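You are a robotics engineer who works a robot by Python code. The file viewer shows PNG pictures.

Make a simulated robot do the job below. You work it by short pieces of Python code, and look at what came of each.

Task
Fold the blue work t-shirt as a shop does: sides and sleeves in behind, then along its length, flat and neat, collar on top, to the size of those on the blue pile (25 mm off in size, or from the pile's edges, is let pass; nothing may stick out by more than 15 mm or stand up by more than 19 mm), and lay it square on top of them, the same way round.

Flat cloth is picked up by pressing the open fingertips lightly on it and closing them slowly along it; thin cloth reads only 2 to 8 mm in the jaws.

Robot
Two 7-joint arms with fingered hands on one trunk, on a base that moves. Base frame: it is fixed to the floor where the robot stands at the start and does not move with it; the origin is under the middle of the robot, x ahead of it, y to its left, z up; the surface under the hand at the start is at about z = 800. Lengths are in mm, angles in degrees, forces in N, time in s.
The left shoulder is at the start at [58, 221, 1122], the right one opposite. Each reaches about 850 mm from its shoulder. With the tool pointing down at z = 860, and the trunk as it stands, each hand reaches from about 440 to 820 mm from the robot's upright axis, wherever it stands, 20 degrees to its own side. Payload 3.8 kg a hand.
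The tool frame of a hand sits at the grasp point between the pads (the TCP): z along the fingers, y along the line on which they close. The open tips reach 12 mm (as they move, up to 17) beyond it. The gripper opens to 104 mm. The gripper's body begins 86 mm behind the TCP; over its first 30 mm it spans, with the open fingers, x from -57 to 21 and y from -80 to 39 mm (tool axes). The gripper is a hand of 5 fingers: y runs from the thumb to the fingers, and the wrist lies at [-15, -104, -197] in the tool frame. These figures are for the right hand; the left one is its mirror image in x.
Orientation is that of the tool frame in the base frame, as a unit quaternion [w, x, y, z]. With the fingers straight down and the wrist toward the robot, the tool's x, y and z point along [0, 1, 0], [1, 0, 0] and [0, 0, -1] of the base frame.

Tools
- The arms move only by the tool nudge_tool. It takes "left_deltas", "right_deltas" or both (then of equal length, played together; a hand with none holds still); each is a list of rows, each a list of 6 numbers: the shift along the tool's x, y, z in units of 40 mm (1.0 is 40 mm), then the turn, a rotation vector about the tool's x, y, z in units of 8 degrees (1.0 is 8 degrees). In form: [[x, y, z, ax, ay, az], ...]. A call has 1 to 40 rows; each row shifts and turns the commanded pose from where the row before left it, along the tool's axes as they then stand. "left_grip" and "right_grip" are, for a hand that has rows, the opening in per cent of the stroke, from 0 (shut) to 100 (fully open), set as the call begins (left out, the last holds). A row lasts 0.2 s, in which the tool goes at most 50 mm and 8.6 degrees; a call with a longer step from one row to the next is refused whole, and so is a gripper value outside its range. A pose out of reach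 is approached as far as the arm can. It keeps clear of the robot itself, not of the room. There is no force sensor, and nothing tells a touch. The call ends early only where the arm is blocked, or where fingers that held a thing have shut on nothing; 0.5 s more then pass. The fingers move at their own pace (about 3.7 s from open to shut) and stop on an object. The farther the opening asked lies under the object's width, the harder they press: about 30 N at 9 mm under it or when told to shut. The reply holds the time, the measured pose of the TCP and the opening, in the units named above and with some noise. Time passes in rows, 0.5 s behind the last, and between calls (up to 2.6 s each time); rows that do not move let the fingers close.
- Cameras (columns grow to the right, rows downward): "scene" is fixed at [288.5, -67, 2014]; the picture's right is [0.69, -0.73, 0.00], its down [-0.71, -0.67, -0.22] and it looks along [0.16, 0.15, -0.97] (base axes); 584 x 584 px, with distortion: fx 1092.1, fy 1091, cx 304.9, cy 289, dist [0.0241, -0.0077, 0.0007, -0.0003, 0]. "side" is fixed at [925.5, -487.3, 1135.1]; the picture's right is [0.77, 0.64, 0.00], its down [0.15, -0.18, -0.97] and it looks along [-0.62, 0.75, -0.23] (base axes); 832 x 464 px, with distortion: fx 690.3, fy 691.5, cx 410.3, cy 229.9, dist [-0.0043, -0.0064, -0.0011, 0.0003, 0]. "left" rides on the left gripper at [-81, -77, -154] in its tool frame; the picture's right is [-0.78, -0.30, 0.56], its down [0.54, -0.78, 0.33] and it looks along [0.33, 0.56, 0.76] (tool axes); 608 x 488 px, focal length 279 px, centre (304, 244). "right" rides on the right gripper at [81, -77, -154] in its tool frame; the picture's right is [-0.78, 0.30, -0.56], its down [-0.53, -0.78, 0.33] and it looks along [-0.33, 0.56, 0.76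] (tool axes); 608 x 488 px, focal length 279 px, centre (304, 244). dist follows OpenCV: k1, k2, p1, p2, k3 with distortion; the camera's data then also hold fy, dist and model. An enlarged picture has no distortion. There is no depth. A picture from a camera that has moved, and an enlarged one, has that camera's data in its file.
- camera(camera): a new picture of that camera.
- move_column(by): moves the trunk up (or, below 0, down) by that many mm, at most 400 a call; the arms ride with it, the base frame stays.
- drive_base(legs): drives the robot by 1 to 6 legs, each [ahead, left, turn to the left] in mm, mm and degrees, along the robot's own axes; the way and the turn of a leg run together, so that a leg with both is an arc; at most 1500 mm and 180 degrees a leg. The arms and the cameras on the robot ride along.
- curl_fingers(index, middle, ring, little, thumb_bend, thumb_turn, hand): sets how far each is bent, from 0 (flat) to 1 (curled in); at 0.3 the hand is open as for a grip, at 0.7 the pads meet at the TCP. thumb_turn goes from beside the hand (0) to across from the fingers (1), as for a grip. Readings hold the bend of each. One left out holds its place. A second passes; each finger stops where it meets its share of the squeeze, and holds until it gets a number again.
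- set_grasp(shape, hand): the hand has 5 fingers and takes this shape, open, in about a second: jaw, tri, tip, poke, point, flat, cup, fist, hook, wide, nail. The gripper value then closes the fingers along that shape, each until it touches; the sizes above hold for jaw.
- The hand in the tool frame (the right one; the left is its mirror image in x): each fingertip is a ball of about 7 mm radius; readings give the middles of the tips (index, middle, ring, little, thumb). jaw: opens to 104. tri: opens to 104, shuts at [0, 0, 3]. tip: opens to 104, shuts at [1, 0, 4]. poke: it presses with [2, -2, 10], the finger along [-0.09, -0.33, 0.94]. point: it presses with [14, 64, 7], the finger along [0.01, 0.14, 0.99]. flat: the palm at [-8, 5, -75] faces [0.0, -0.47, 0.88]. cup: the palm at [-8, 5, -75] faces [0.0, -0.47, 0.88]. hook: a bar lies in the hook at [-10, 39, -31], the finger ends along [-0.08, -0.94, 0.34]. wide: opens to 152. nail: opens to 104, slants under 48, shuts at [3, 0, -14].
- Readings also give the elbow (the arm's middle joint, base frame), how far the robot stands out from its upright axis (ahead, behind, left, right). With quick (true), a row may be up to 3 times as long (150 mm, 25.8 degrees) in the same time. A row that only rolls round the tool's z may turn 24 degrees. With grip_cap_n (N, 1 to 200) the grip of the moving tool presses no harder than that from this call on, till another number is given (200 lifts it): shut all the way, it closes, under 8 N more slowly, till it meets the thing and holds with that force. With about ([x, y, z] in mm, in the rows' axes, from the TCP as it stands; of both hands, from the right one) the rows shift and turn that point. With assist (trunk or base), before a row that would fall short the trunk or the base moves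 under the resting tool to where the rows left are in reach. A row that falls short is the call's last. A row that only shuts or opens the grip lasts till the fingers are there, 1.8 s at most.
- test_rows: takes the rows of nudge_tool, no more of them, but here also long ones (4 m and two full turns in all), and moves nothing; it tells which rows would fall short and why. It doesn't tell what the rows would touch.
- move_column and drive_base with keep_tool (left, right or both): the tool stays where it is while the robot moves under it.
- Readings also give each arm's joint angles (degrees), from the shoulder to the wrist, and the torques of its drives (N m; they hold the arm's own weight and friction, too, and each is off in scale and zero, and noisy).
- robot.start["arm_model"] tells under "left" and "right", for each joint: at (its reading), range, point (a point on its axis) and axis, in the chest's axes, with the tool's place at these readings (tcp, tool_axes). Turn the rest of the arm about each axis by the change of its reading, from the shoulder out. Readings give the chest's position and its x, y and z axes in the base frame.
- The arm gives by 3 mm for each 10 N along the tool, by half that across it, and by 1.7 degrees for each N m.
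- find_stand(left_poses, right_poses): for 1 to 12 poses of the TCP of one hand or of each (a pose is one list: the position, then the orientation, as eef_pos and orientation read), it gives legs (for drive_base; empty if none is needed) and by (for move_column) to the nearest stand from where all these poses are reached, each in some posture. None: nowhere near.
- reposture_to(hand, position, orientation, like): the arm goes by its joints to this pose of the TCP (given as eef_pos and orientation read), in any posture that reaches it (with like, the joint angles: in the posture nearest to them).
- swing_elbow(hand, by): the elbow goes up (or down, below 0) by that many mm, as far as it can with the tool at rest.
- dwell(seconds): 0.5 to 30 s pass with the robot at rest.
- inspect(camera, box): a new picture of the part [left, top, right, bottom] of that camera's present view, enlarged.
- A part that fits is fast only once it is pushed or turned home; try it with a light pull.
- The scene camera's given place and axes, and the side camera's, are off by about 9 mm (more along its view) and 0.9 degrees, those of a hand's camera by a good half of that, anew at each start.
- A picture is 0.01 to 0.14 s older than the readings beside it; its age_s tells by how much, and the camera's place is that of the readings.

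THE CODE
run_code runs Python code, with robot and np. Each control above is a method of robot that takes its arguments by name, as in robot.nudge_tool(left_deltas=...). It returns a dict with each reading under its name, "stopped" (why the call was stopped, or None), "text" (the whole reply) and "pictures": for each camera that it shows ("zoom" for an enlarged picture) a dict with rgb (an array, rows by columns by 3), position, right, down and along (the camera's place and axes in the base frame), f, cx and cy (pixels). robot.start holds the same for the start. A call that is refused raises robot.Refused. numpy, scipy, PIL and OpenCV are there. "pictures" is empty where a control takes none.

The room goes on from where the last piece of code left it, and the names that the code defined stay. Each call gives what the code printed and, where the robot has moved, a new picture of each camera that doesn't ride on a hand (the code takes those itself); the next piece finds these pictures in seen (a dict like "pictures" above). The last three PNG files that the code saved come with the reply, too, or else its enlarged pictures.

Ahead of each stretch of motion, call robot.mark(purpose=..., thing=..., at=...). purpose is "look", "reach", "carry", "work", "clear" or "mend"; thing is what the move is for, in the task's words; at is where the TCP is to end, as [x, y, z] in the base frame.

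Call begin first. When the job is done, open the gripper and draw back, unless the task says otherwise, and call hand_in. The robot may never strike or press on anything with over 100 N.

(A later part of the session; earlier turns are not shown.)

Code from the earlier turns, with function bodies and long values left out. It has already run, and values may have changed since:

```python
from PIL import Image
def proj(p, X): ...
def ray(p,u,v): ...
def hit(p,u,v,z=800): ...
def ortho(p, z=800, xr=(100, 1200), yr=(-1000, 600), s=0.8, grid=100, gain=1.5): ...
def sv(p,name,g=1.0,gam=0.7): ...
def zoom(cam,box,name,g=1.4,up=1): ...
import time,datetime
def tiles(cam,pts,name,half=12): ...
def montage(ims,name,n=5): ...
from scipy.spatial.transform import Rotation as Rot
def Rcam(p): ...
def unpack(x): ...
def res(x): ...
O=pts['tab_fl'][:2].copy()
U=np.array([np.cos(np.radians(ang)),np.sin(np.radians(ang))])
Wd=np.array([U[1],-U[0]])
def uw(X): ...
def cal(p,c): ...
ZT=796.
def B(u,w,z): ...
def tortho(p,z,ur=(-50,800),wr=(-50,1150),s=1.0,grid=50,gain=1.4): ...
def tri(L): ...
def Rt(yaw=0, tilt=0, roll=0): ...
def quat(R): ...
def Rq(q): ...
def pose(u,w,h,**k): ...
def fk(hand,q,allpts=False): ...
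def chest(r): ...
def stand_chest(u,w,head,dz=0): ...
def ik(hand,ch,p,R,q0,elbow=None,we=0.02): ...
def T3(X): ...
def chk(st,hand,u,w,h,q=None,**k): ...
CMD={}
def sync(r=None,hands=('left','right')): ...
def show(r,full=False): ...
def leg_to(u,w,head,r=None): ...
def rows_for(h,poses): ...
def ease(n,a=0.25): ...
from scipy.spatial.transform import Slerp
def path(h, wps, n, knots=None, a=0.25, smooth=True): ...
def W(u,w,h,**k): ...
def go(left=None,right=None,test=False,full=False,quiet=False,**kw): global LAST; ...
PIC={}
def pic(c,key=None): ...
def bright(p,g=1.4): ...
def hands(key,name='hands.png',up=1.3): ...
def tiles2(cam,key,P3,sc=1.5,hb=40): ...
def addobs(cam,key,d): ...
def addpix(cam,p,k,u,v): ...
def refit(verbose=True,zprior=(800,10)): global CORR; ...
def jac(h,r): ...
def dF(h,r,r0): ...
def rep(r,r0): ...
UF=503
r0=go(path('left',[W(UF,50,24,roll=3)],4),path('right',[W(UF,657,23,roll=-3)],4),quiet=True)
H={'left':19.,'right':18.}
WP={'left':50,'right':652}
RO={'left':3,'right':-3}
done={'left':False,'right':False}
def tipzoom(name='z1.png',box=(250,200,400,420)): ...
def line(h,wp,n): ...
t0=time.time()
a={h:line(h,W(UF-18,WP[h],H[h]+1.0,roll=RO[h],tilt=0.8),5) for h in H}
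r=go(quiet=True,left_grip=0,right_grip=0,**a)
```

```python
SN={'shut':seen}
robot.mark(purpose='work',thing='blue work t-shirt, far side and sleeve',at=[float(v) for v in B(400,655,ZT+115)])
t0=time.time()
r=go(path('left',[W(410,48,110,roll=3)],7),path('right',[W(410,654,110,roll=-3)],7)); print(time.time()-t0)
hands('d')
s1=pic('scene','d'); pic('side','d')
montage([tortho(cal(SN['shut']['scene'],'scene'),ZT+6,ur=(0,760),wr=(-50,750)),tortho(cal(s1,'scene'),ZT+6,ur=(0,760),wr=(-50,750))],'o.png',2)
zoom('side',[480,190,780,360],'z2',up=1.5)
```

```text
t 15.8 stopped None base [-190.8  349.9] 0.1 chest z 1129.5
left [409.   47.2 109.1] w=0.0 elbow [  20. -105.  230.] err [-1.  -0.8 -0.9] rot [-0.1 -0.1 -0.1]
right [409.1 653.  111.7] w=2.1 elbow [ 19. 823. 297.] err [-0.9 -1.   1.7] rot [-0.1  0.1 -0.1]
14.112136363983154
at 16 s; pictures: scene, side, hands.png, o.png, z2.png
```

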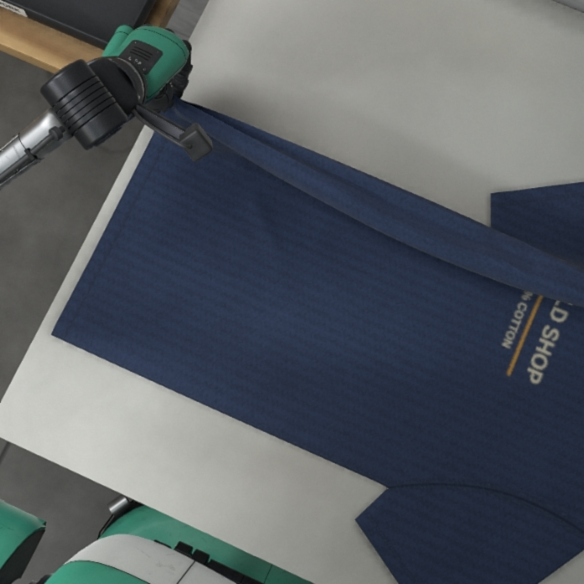

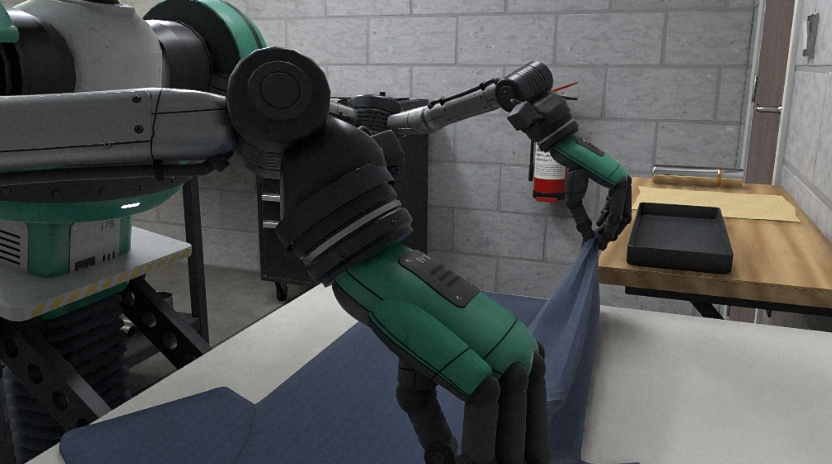

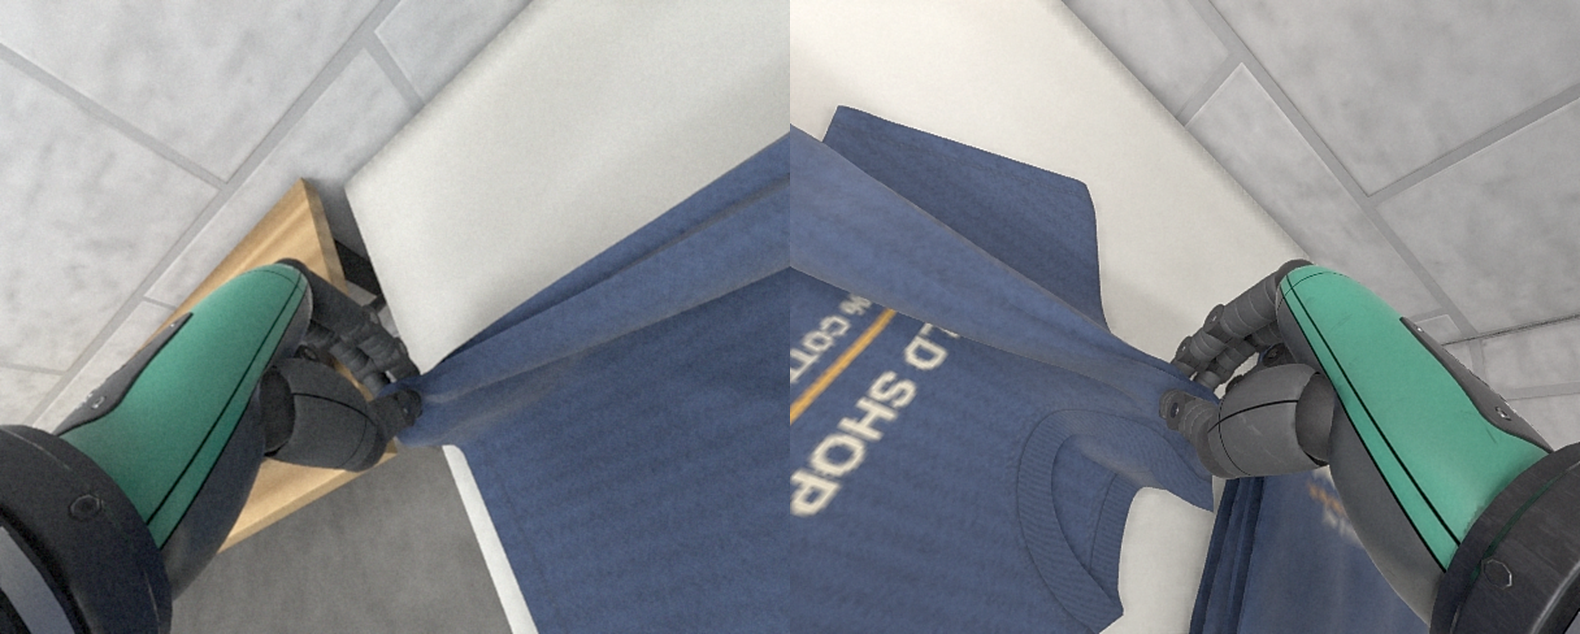

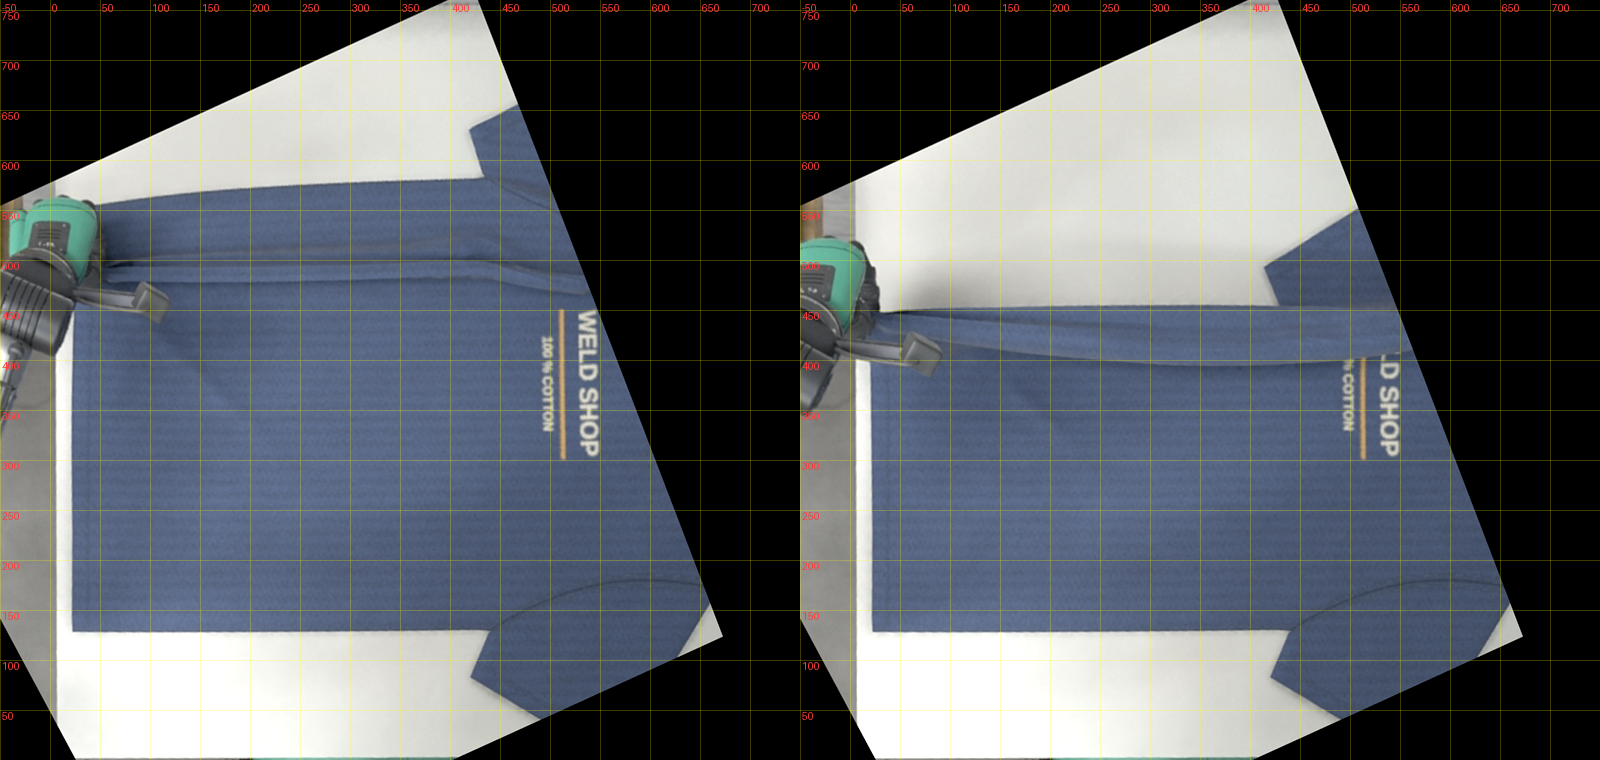

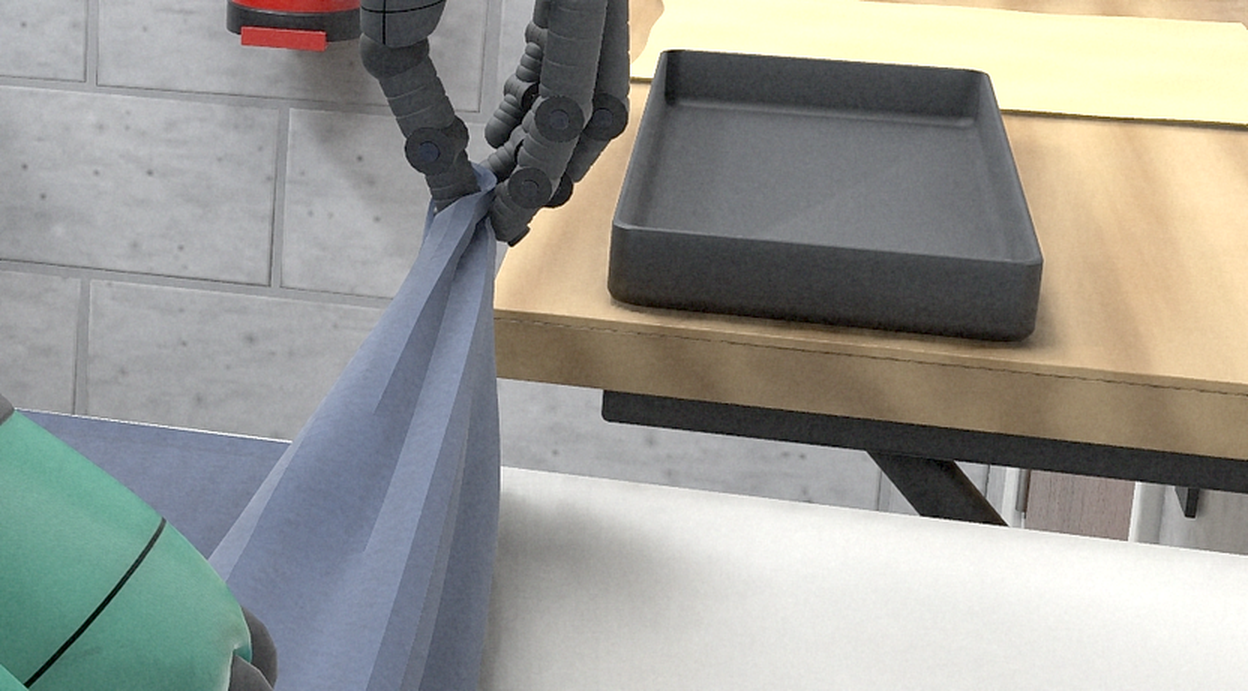

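```python
robot.mark(purpose='work',thing='blue work t-shirt, far side and sleeve',at=[float(v) for v in B(262,660,ZT+252)])
t0=time.time()
r=go(path('left',[W(262,44,253,roll=3)],10),path('right',[W(262,660,251,roll=-3)],10)); print(time.time()-t0)
hands('e')
s1=pic('scene','e'); pic('side','e')
tortho(cal(s1,'scene'),ZT+6,ur=(0,760),wr=(-50,750)).save('o.png')
bright(PIC['e','side'],1.2).resize((1664,928),Image.LANCZOS).save('z2.png')
```

```text
t 18.5 stopped None base [-190.8  349.9] 0.1 chest z 1129.5
left [261.3  43.8 252.6] w=0.0 elbow [ -66. -158.  310.] err [-0.7 -0.2 -0.4] rot [ 0.1  0.  -0.1]
right [261.  658.3 252.7] w=2.1 elbow [-83. 860. 338.] err [-1.  -1.7  1.7] rot [ 0.  -0.1 -0.2]
17.486181020736694
at 20 s; pictures: scene, side, hands.png, o.png, z2.png
```

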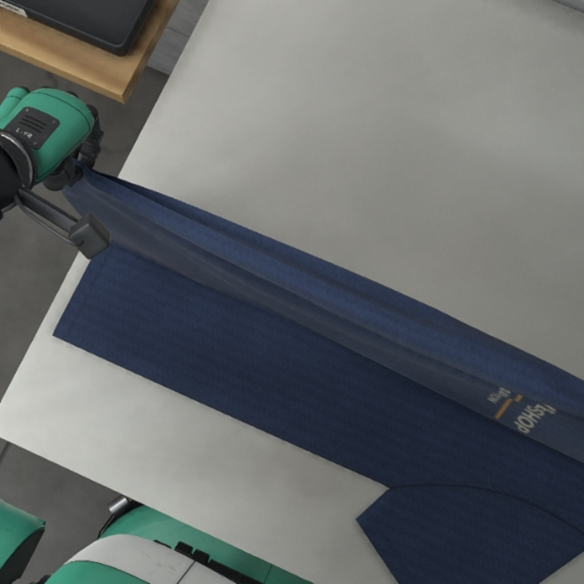

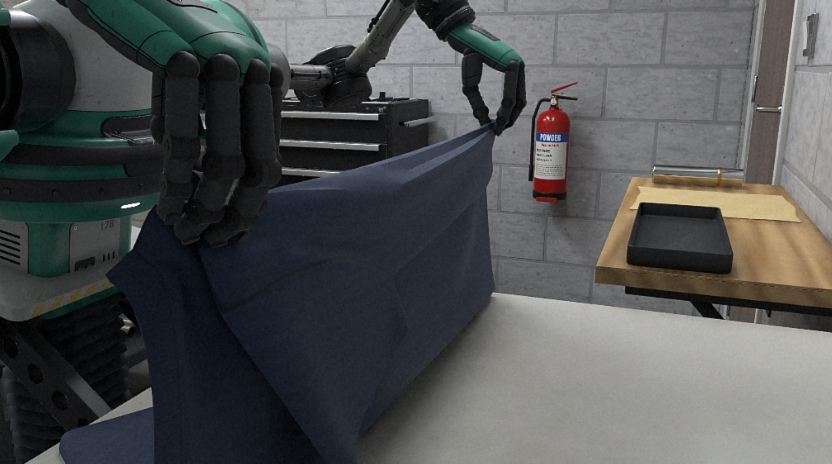

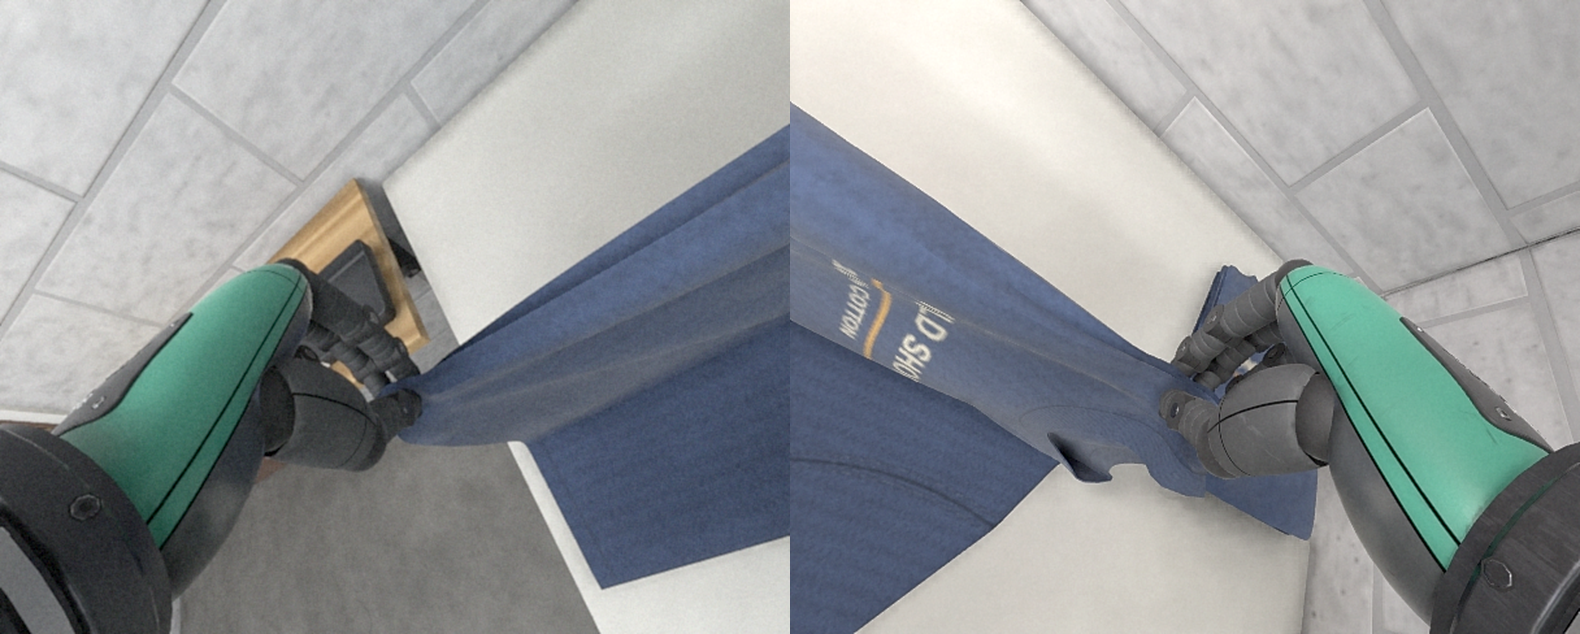

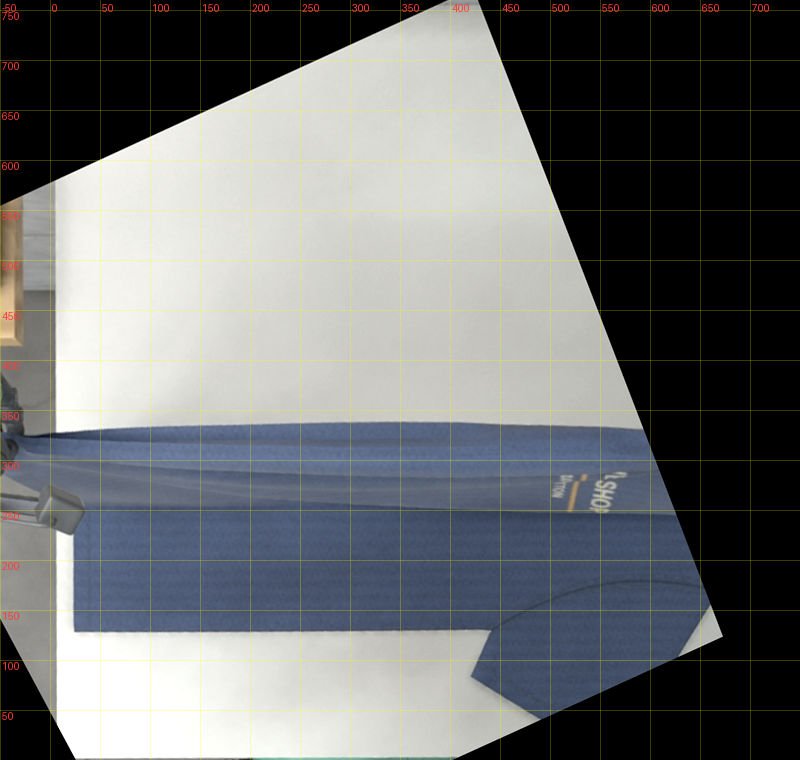

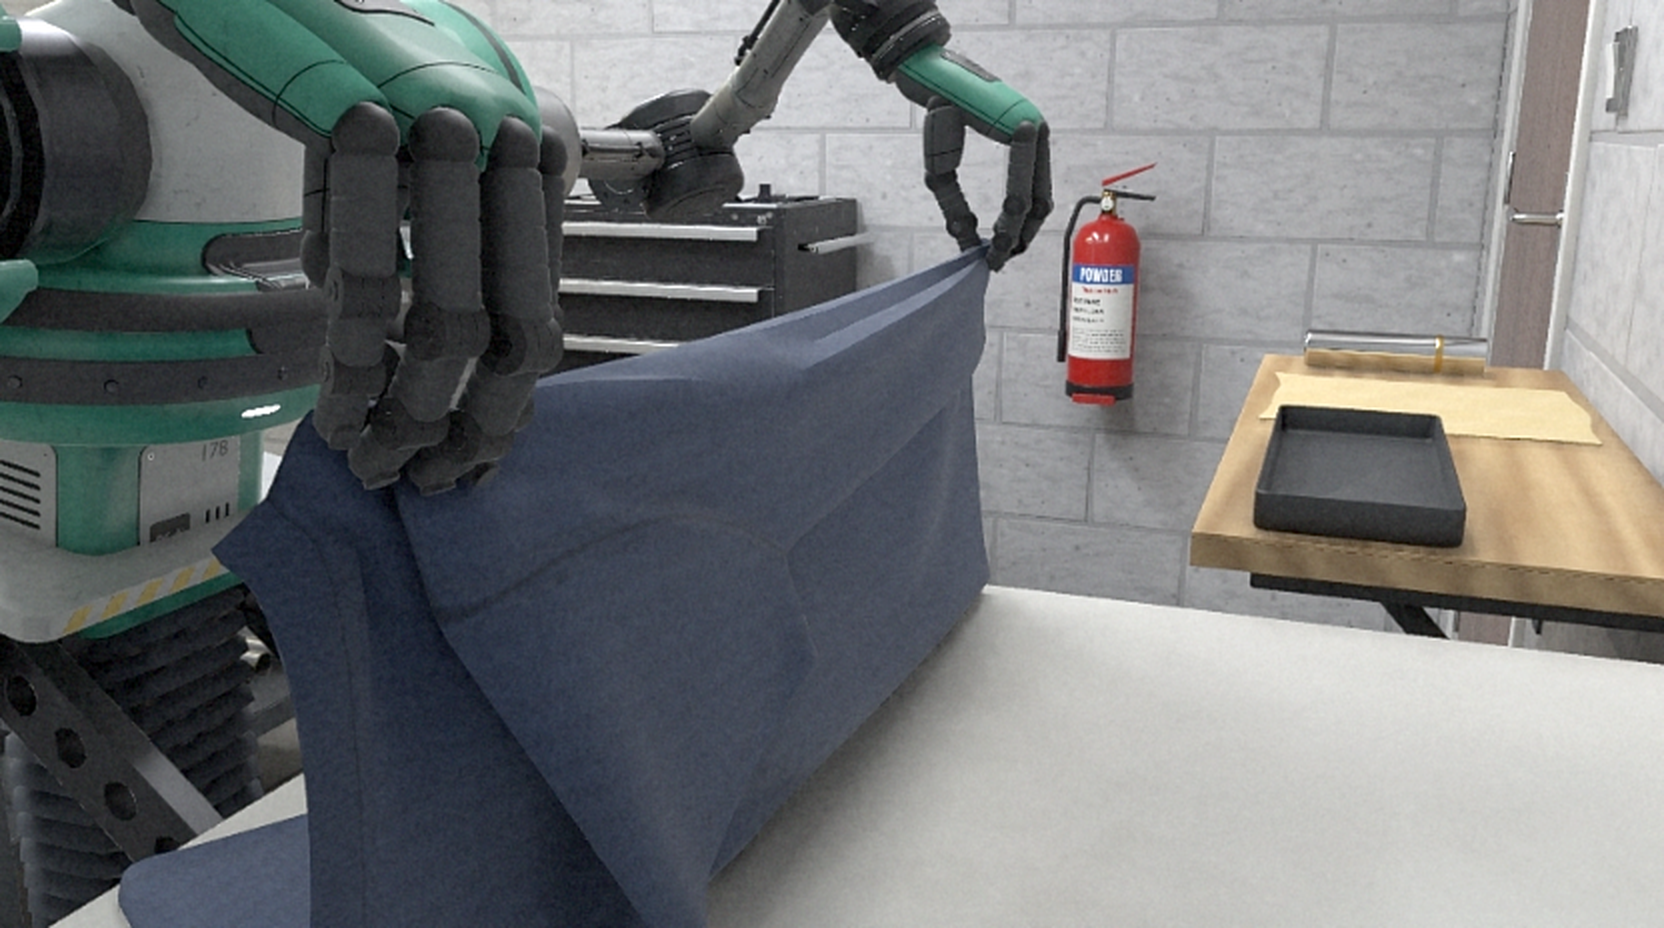

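```python
sd=cal(PIC['e','side'],'side')
def hitplane(p,a,b,axis,val):
    n=np.r_[(U if axis=='u' else Wd),0]; d=ray(p,a,b); o=p['position']; t=(val-(o-np.r_[O,0])@n)/(d@n); return T3(o+t*d)
print('armpit',hitplane(sd,787/2,550/2,'w',439),'sl',hitplane(sd,815/2,660/2,'w',419),'shoulder',hitplane(sd,445/2,632/2,'w',665),'hem corner',hitplane(sd,975/2,385/2,'w',20))
for u in (262,275,290): print(u,[hitplane(sd,a/2,b/2,'u',u).tolist() for a,b in ((787,550),(815,660),(445,632),(645,928),(707,880),(707,926))])
zoom('side',[260,300,500,464],'z2',1.8,up=1.5)
```

```text
armpit [281.4 439.  157.7] sl [286.9 419.   99.5] shoulder [268.  665.  197.2] hem corner [255.5  20.  157.2]
262 [[262.0, 392.1, 141.9], [262.0, 355.0, 71.9], [262.0, 657.1, 193.6], [262.0, 542.3, 27.7], [262.0, 485.5, 17.8], [262.0, 486.4, -4.3]]
275 [[275.0, 423.6, 152.5], [275.0, 388.4, 86.3], [275.0, 674.2, 201.4], [275.0, 565.6, 44.5], [275.0, 511.9, 35.2], [275.0, 512.8, 14.2]]
290 [[290.0, 459.9, 164.8], [290.0, 427.0, 102.9], [290.0, 694.1, 210.5], [290.0, 592.6, 63.9], [290.0, 542.4, 55.1], [290.0, 543.2, 35.6]]
at 20 s; pictures: z2.png
```

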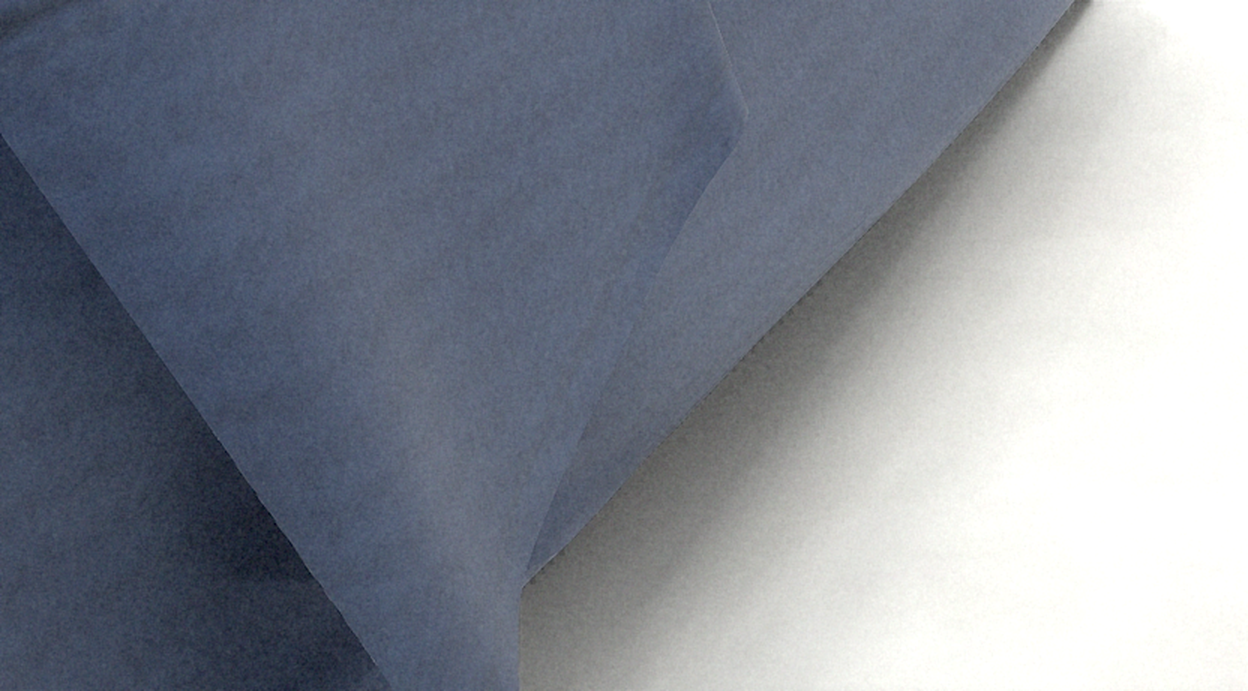

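```python
robot.mark(purpose='work',thing='blue work t-shirt, far side and sleeve',at=[float(v) for v in B(370,660,ZT+150)])
def both(wps,n,wl,wr,rl=3,rr=-3,dl=0,dr=-2,**kw):
    wl=np.broadcast_to(wl,len(wps)); wr=np.broadcast_to(wr,len(wps))
    L=path('left',[W(u,wl[i],h+dl,roll=rl,tilt=t) for i,(u,h,t) in enumerate(wps)],n,**kw)
    R=path('right',[W(u,wr[i],h+dr,roll=rr,tilt=t) for i,(u,h,t) in enumerate(wps)],n,**kw)
    return L,R
L,R=both([(244,270,0),(250,274,0),(282,246,-2),(370,150,-7)],17,43,661,a=0.2)
print(np.array([T3(p) for p,_ in R]))
t0=time.time(); r=go(L,R); print(time.time()-t0)
hands('f'); pic('scene','f'); pic('side','f')
bright(PIC['f','side'],1.2).resize((1664,928),Image.LANCZOS).save('z2.png')
tortho(cal(PIC['f','scene'],'scene'),ZT+6,ur=(0,760),wr=(-50,750)).save('o.png')
```

```text
[[256.4 660.2 253.5]
 [247.1 660.7 259.9]
 [244.  661.  268.1]
 [255.6 661.  270.6]
 [266.3 661.  261.8]
 [276.7 661.  249.7]
 [286.9 661.  239.3]
 [296.9 661.  229.5]
 [306.8 661.  219.5]
 [316.6 661.  209.4]
 [326.3 661.  199.2]
 [335.8 661.  188.8]
 [345.2 661.  178.2]
 [354.3 661.  167.5]
 [362.5 661.  157.5]
 [368.  661.  150.5]
 [370.  661.  148. ]]
t 24.0 stopped None base [-190.8  349.9] 0.1 chest z 1131.2
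left [368.7  42.3 149.4] w=0.0 elbow [  18. -112.  248.] err [-1.3 -0.7 -0.6] rot [0.1 0.1 0.1]
right [369.  659.9 149.4] w=1.3 elbow [  8. 830. 309.] err [-1.  -1.1  1.4] rot [-0.2 -0.2 -0.1]
18.258386611938477
at 24 s; pictures: scene, side, hands.png, z2.png, o.png
```

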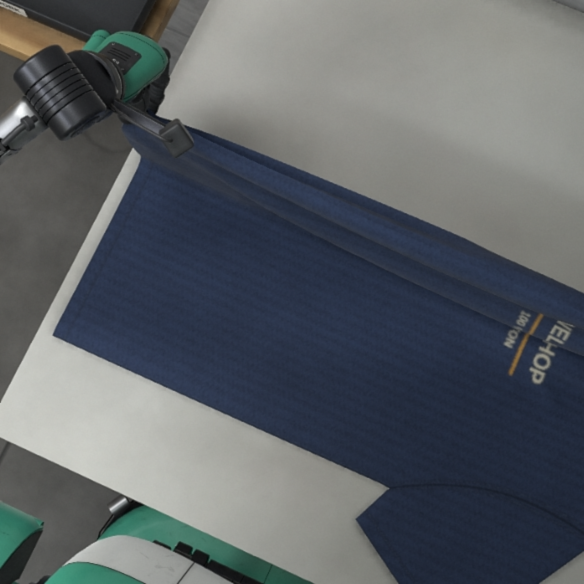

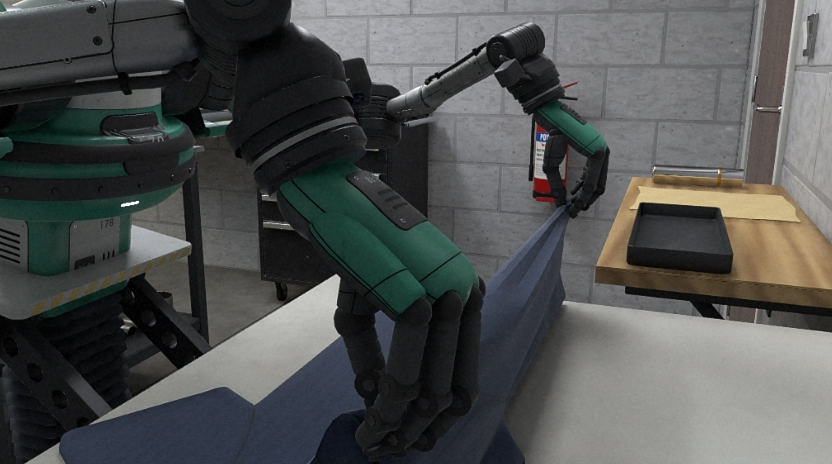

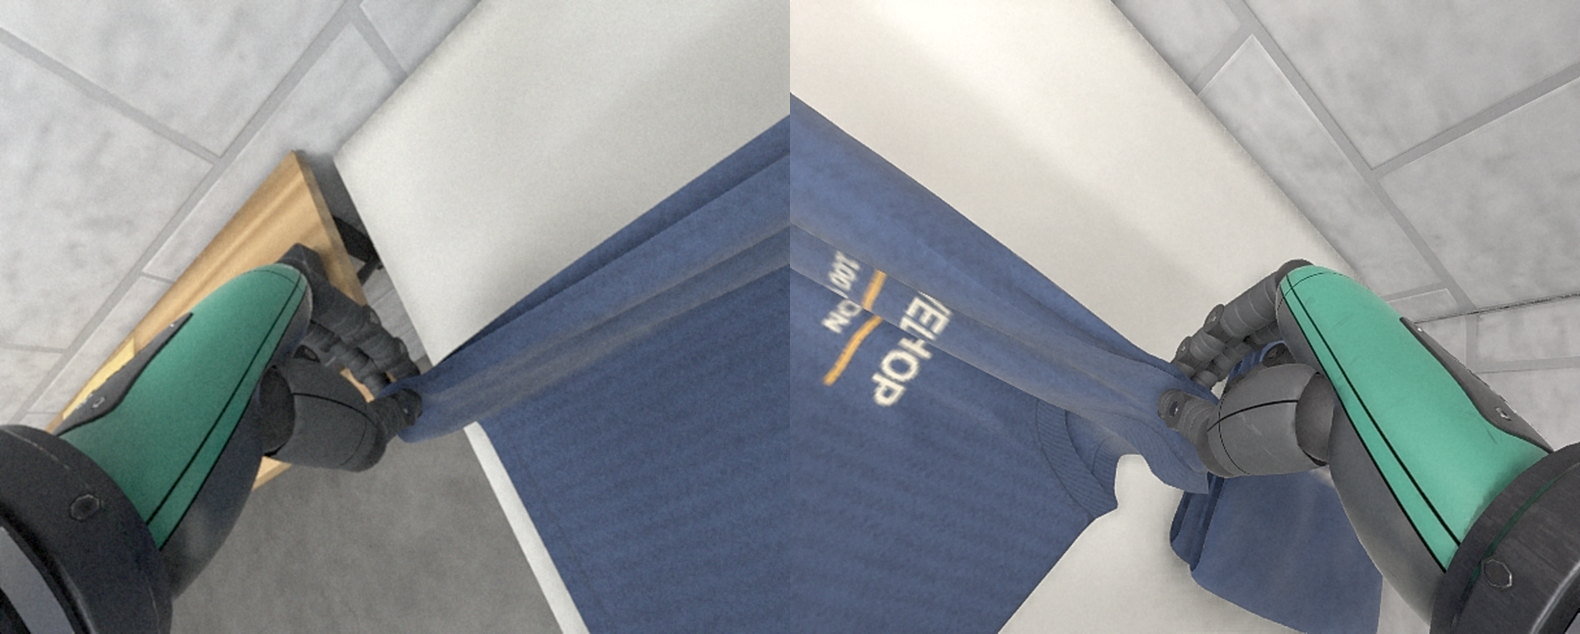

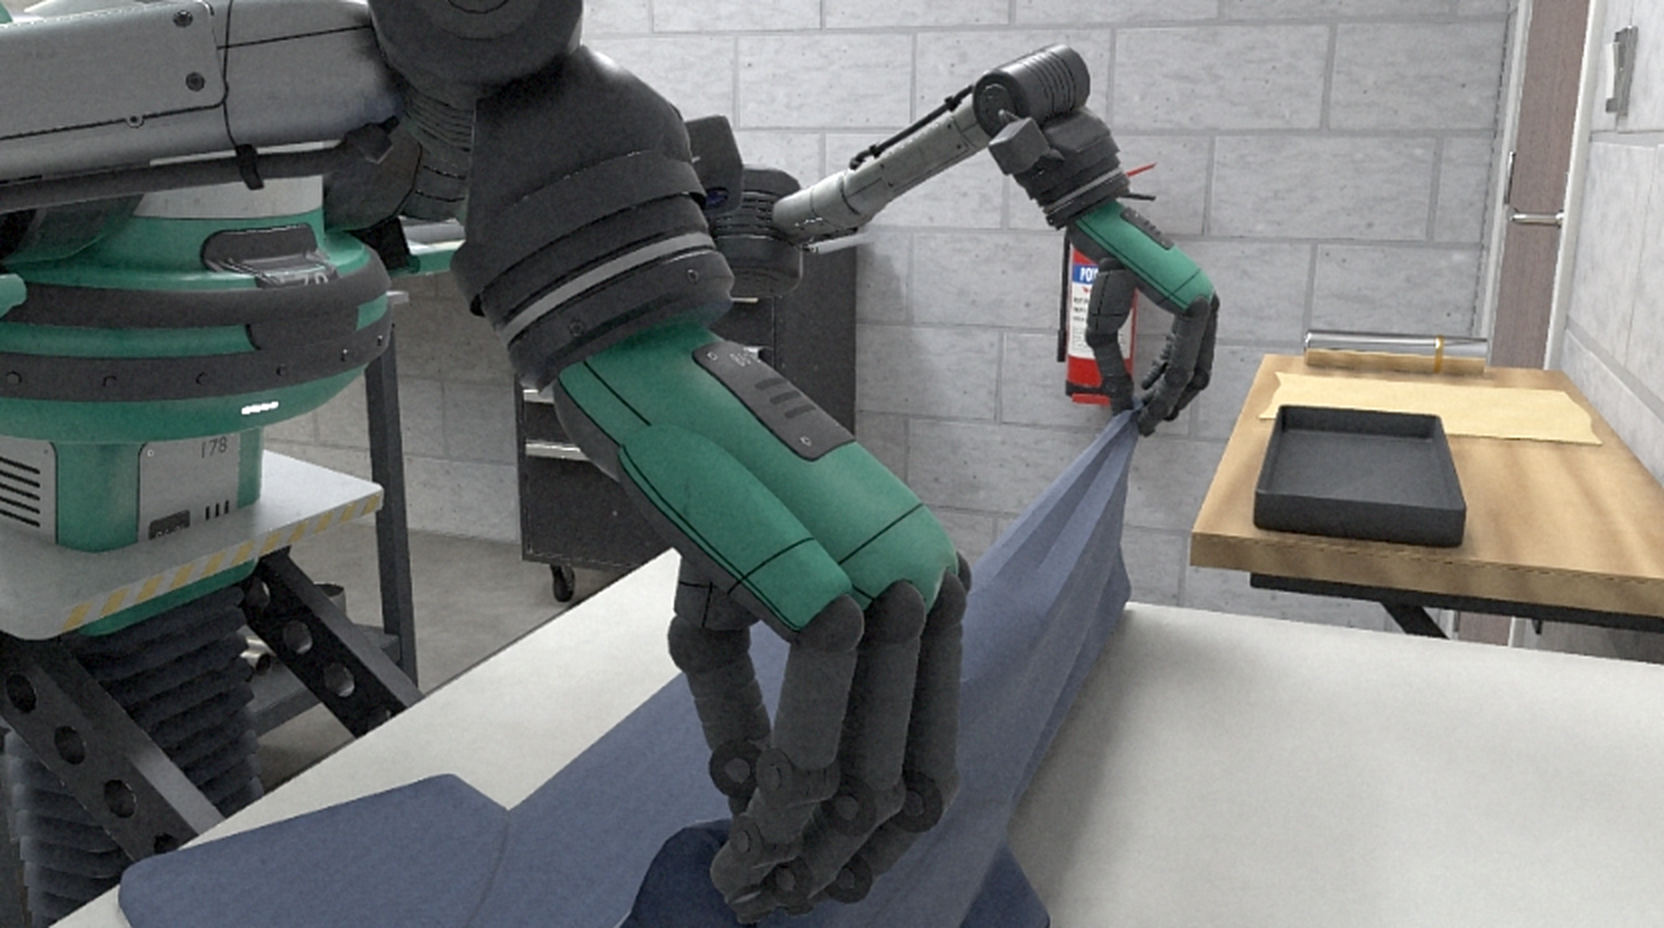

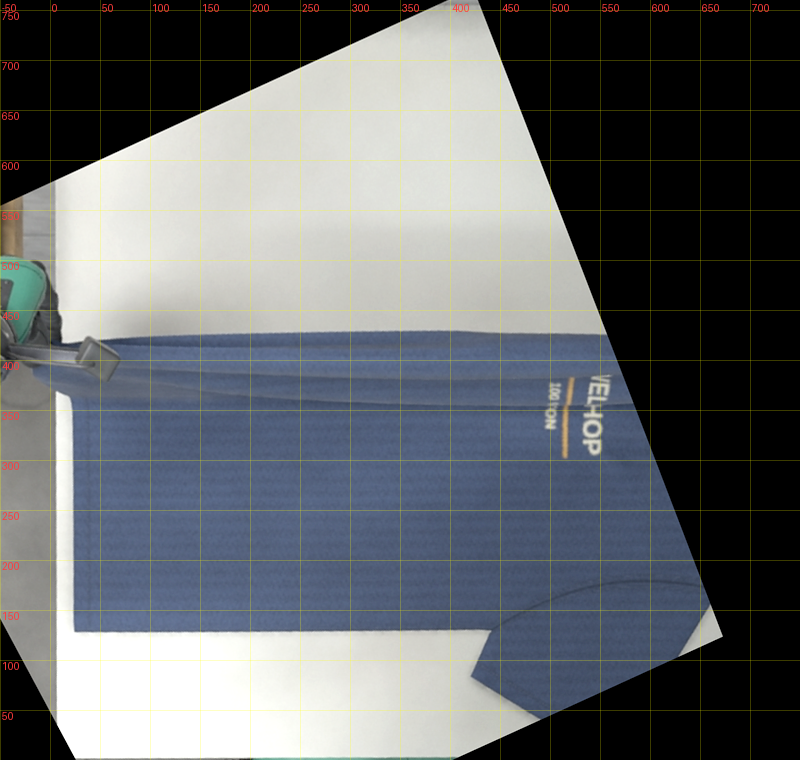

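```python
sd=cal(PIC['f','side'],'side')
for a,b in ((1048,915),(1005,850),(1048,928),(1012,810),(960,928)):
    print((a,b),[T3(hit(sd,a/2,b/2,ZT+h)).tolist() for h in (4,20,40)])
zoom('side',[440,380,580,464],'z2',2.2,up=1.6)
```

```text
(1048, 915) [[403.2, 436.4, 4.0], [408.0, 462.2, 20.0], [413.9, 494.4, 40.0]]
(1005, 850) [[372.4, 388.5, 4.0], [378.6, 416.6, 20.0], [386.4, 451.6, 40.0]]
(1048, 928) [[405.3, 446.4, 4.0], [410.0, 471.7, 20.0], [415.8, 503.3, 40.0]]
(1012, 810) [[366.2, 348.4, 4.0], [372.8, 378.4, 20.0], [380.9, 415.8, 40.0]]
(960, 928) [[370.0, 460.1, 4.0], [376.3, 484.7, 20.0], [384.3, 515.5, 40.0]]
at 24 s; pictures: z2.png
```

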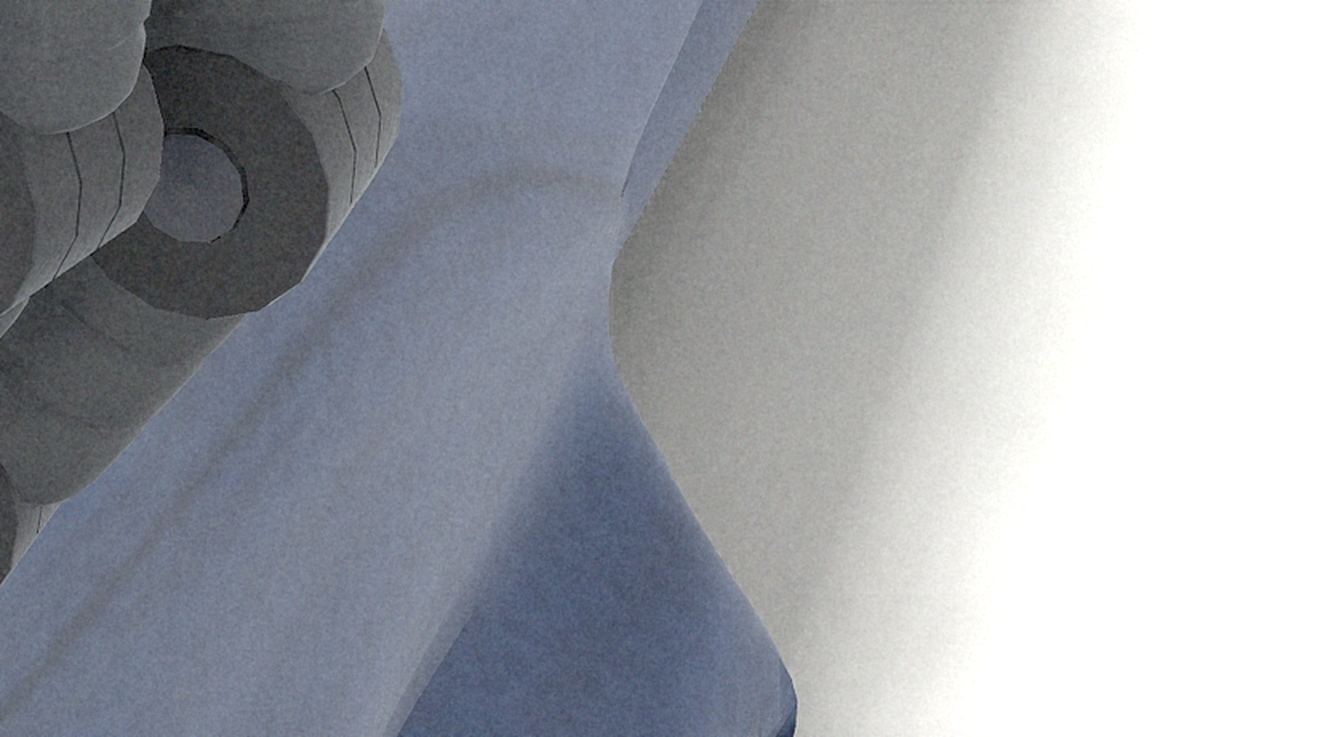

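```python
robot.mark(purpose='work',thing='blue work t-shirt, far side and sleeve',at=[float(v) for v in B(425,660,ZT+128)])
L,R=both([(425,130,-7)],5,43,661)
r=go(L,R)
pic('side','g'); pic('scene','g')
zoom('side',[440,330,680,464],'z2',2.0,up=1.6)
tortho(cal(PIC['g','scene'],'scene'),ZT+6,ur=(0,760),wr=(-50,750)).save('o.png')
```

```text
t 25.9 stopped None base [-190.8  349.9] 0.1 chest z 1131.2
left [423.2  42.7 129.9] w=0.0 elbow [ 55. -81. 238.] err [-1.8 -0.3 -0.1] rot [0.2 0.  0.1]
right [423.7 659.3 129.6] w=1.3 elbow [ 48. 802. 299.] err [-1.3 -1.7  1.6] rot [-0. -0.  0.]
at 26 s; pictures: scene, side, z2.png, o.png
```

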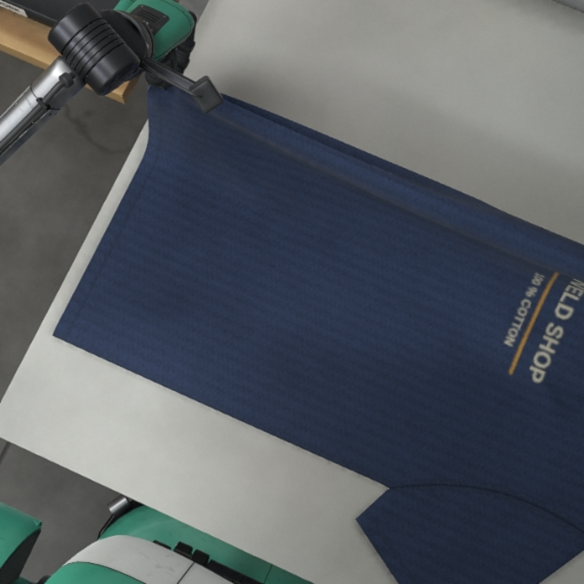

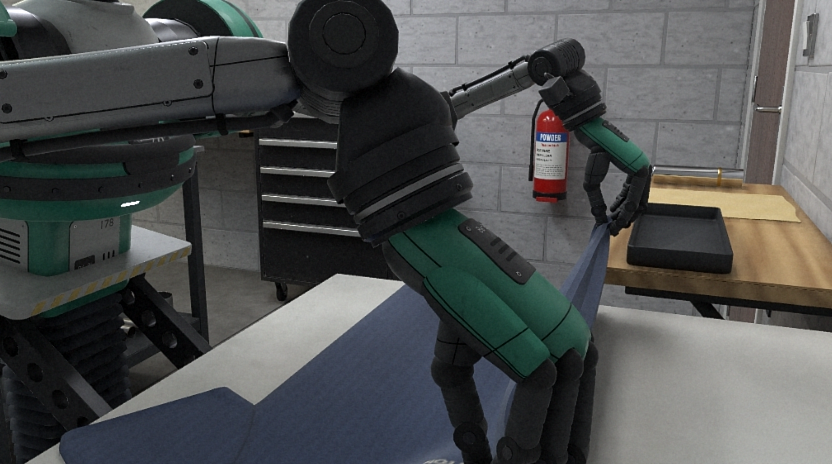

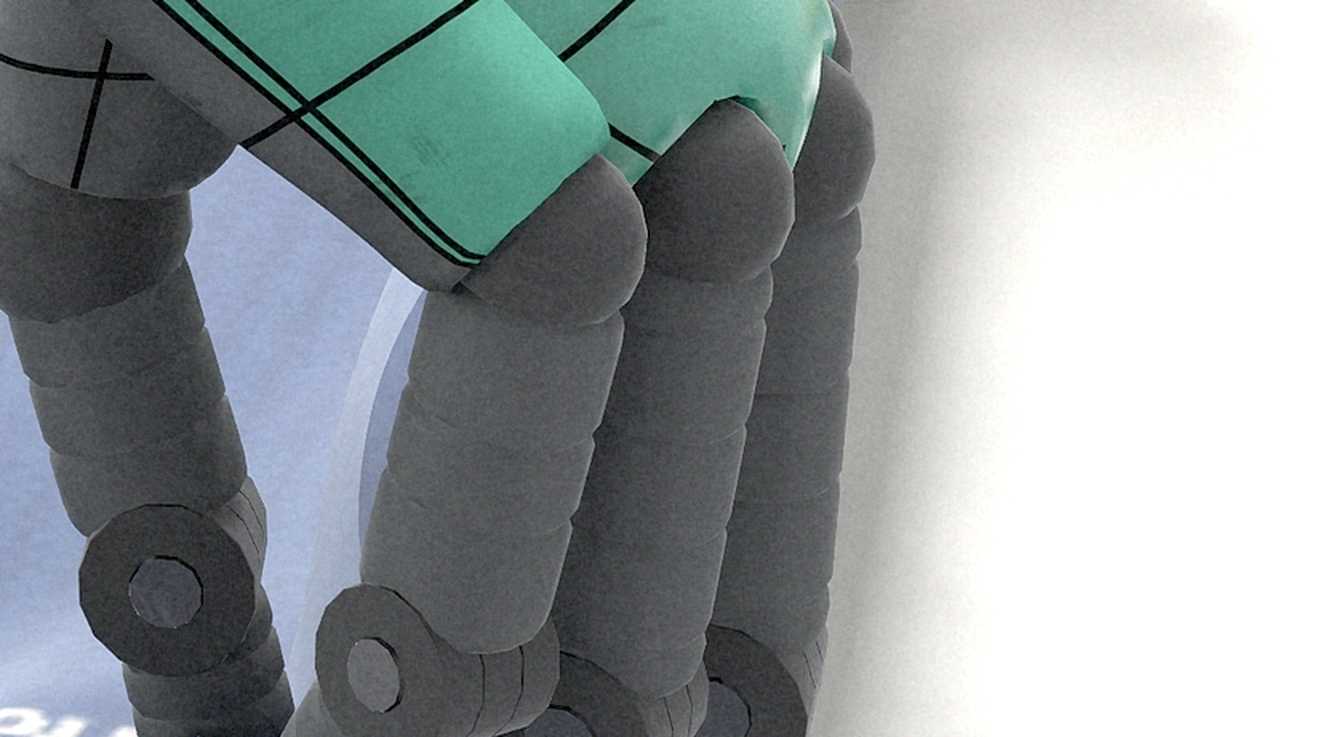

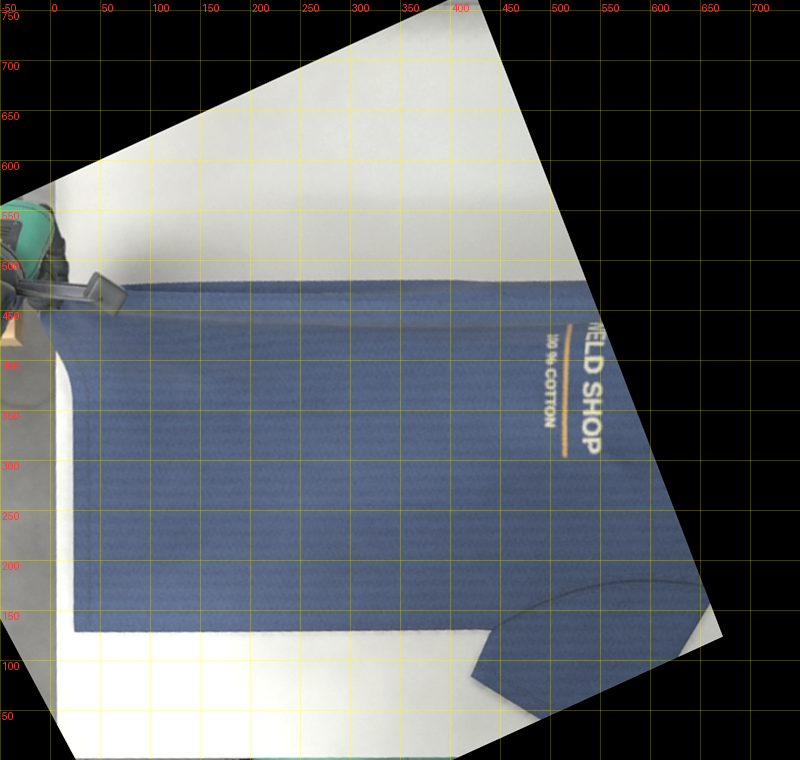

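```python
robot.mark(purpose='work',thing='blue work t-shirt, far side and sleeve',at=[float(v) for v in B(520,657,ZT+28)])
L,R=both([(480,68,-9),(505,38,-10),(520,29,-10)],10,[44,46,47],[660,658,657])
r=go(L,R)
pic('side','h'); pic('scene','h')
zoom('side',[560,250,800,385],'z2',1.4,up=1.6); hands('h')
tortho(cal(PIC['h','scene'],'scene'),ZT+8,ur=(0,760),wr=(-50,750)).save('o.png')
```

```text
t 28.6 stopped None base [-190.8  349.9] 0.1 chest z 1131.3
left [518.2  46.3  28.2] w=0.0 elbow [122.  12. 234.] err [-1.8 -0.7 -0.8] rot [0.1 0.1 0.2]
right [518.9 655.7  28.3] w=1.3 elbow [125. 704. 268.] err [-1.1 -1.3  1.3] rot [ 0.1 -0.1  0.1]
at 29 s; pictures: scene, side, z2.png, hands.png, o.png
```

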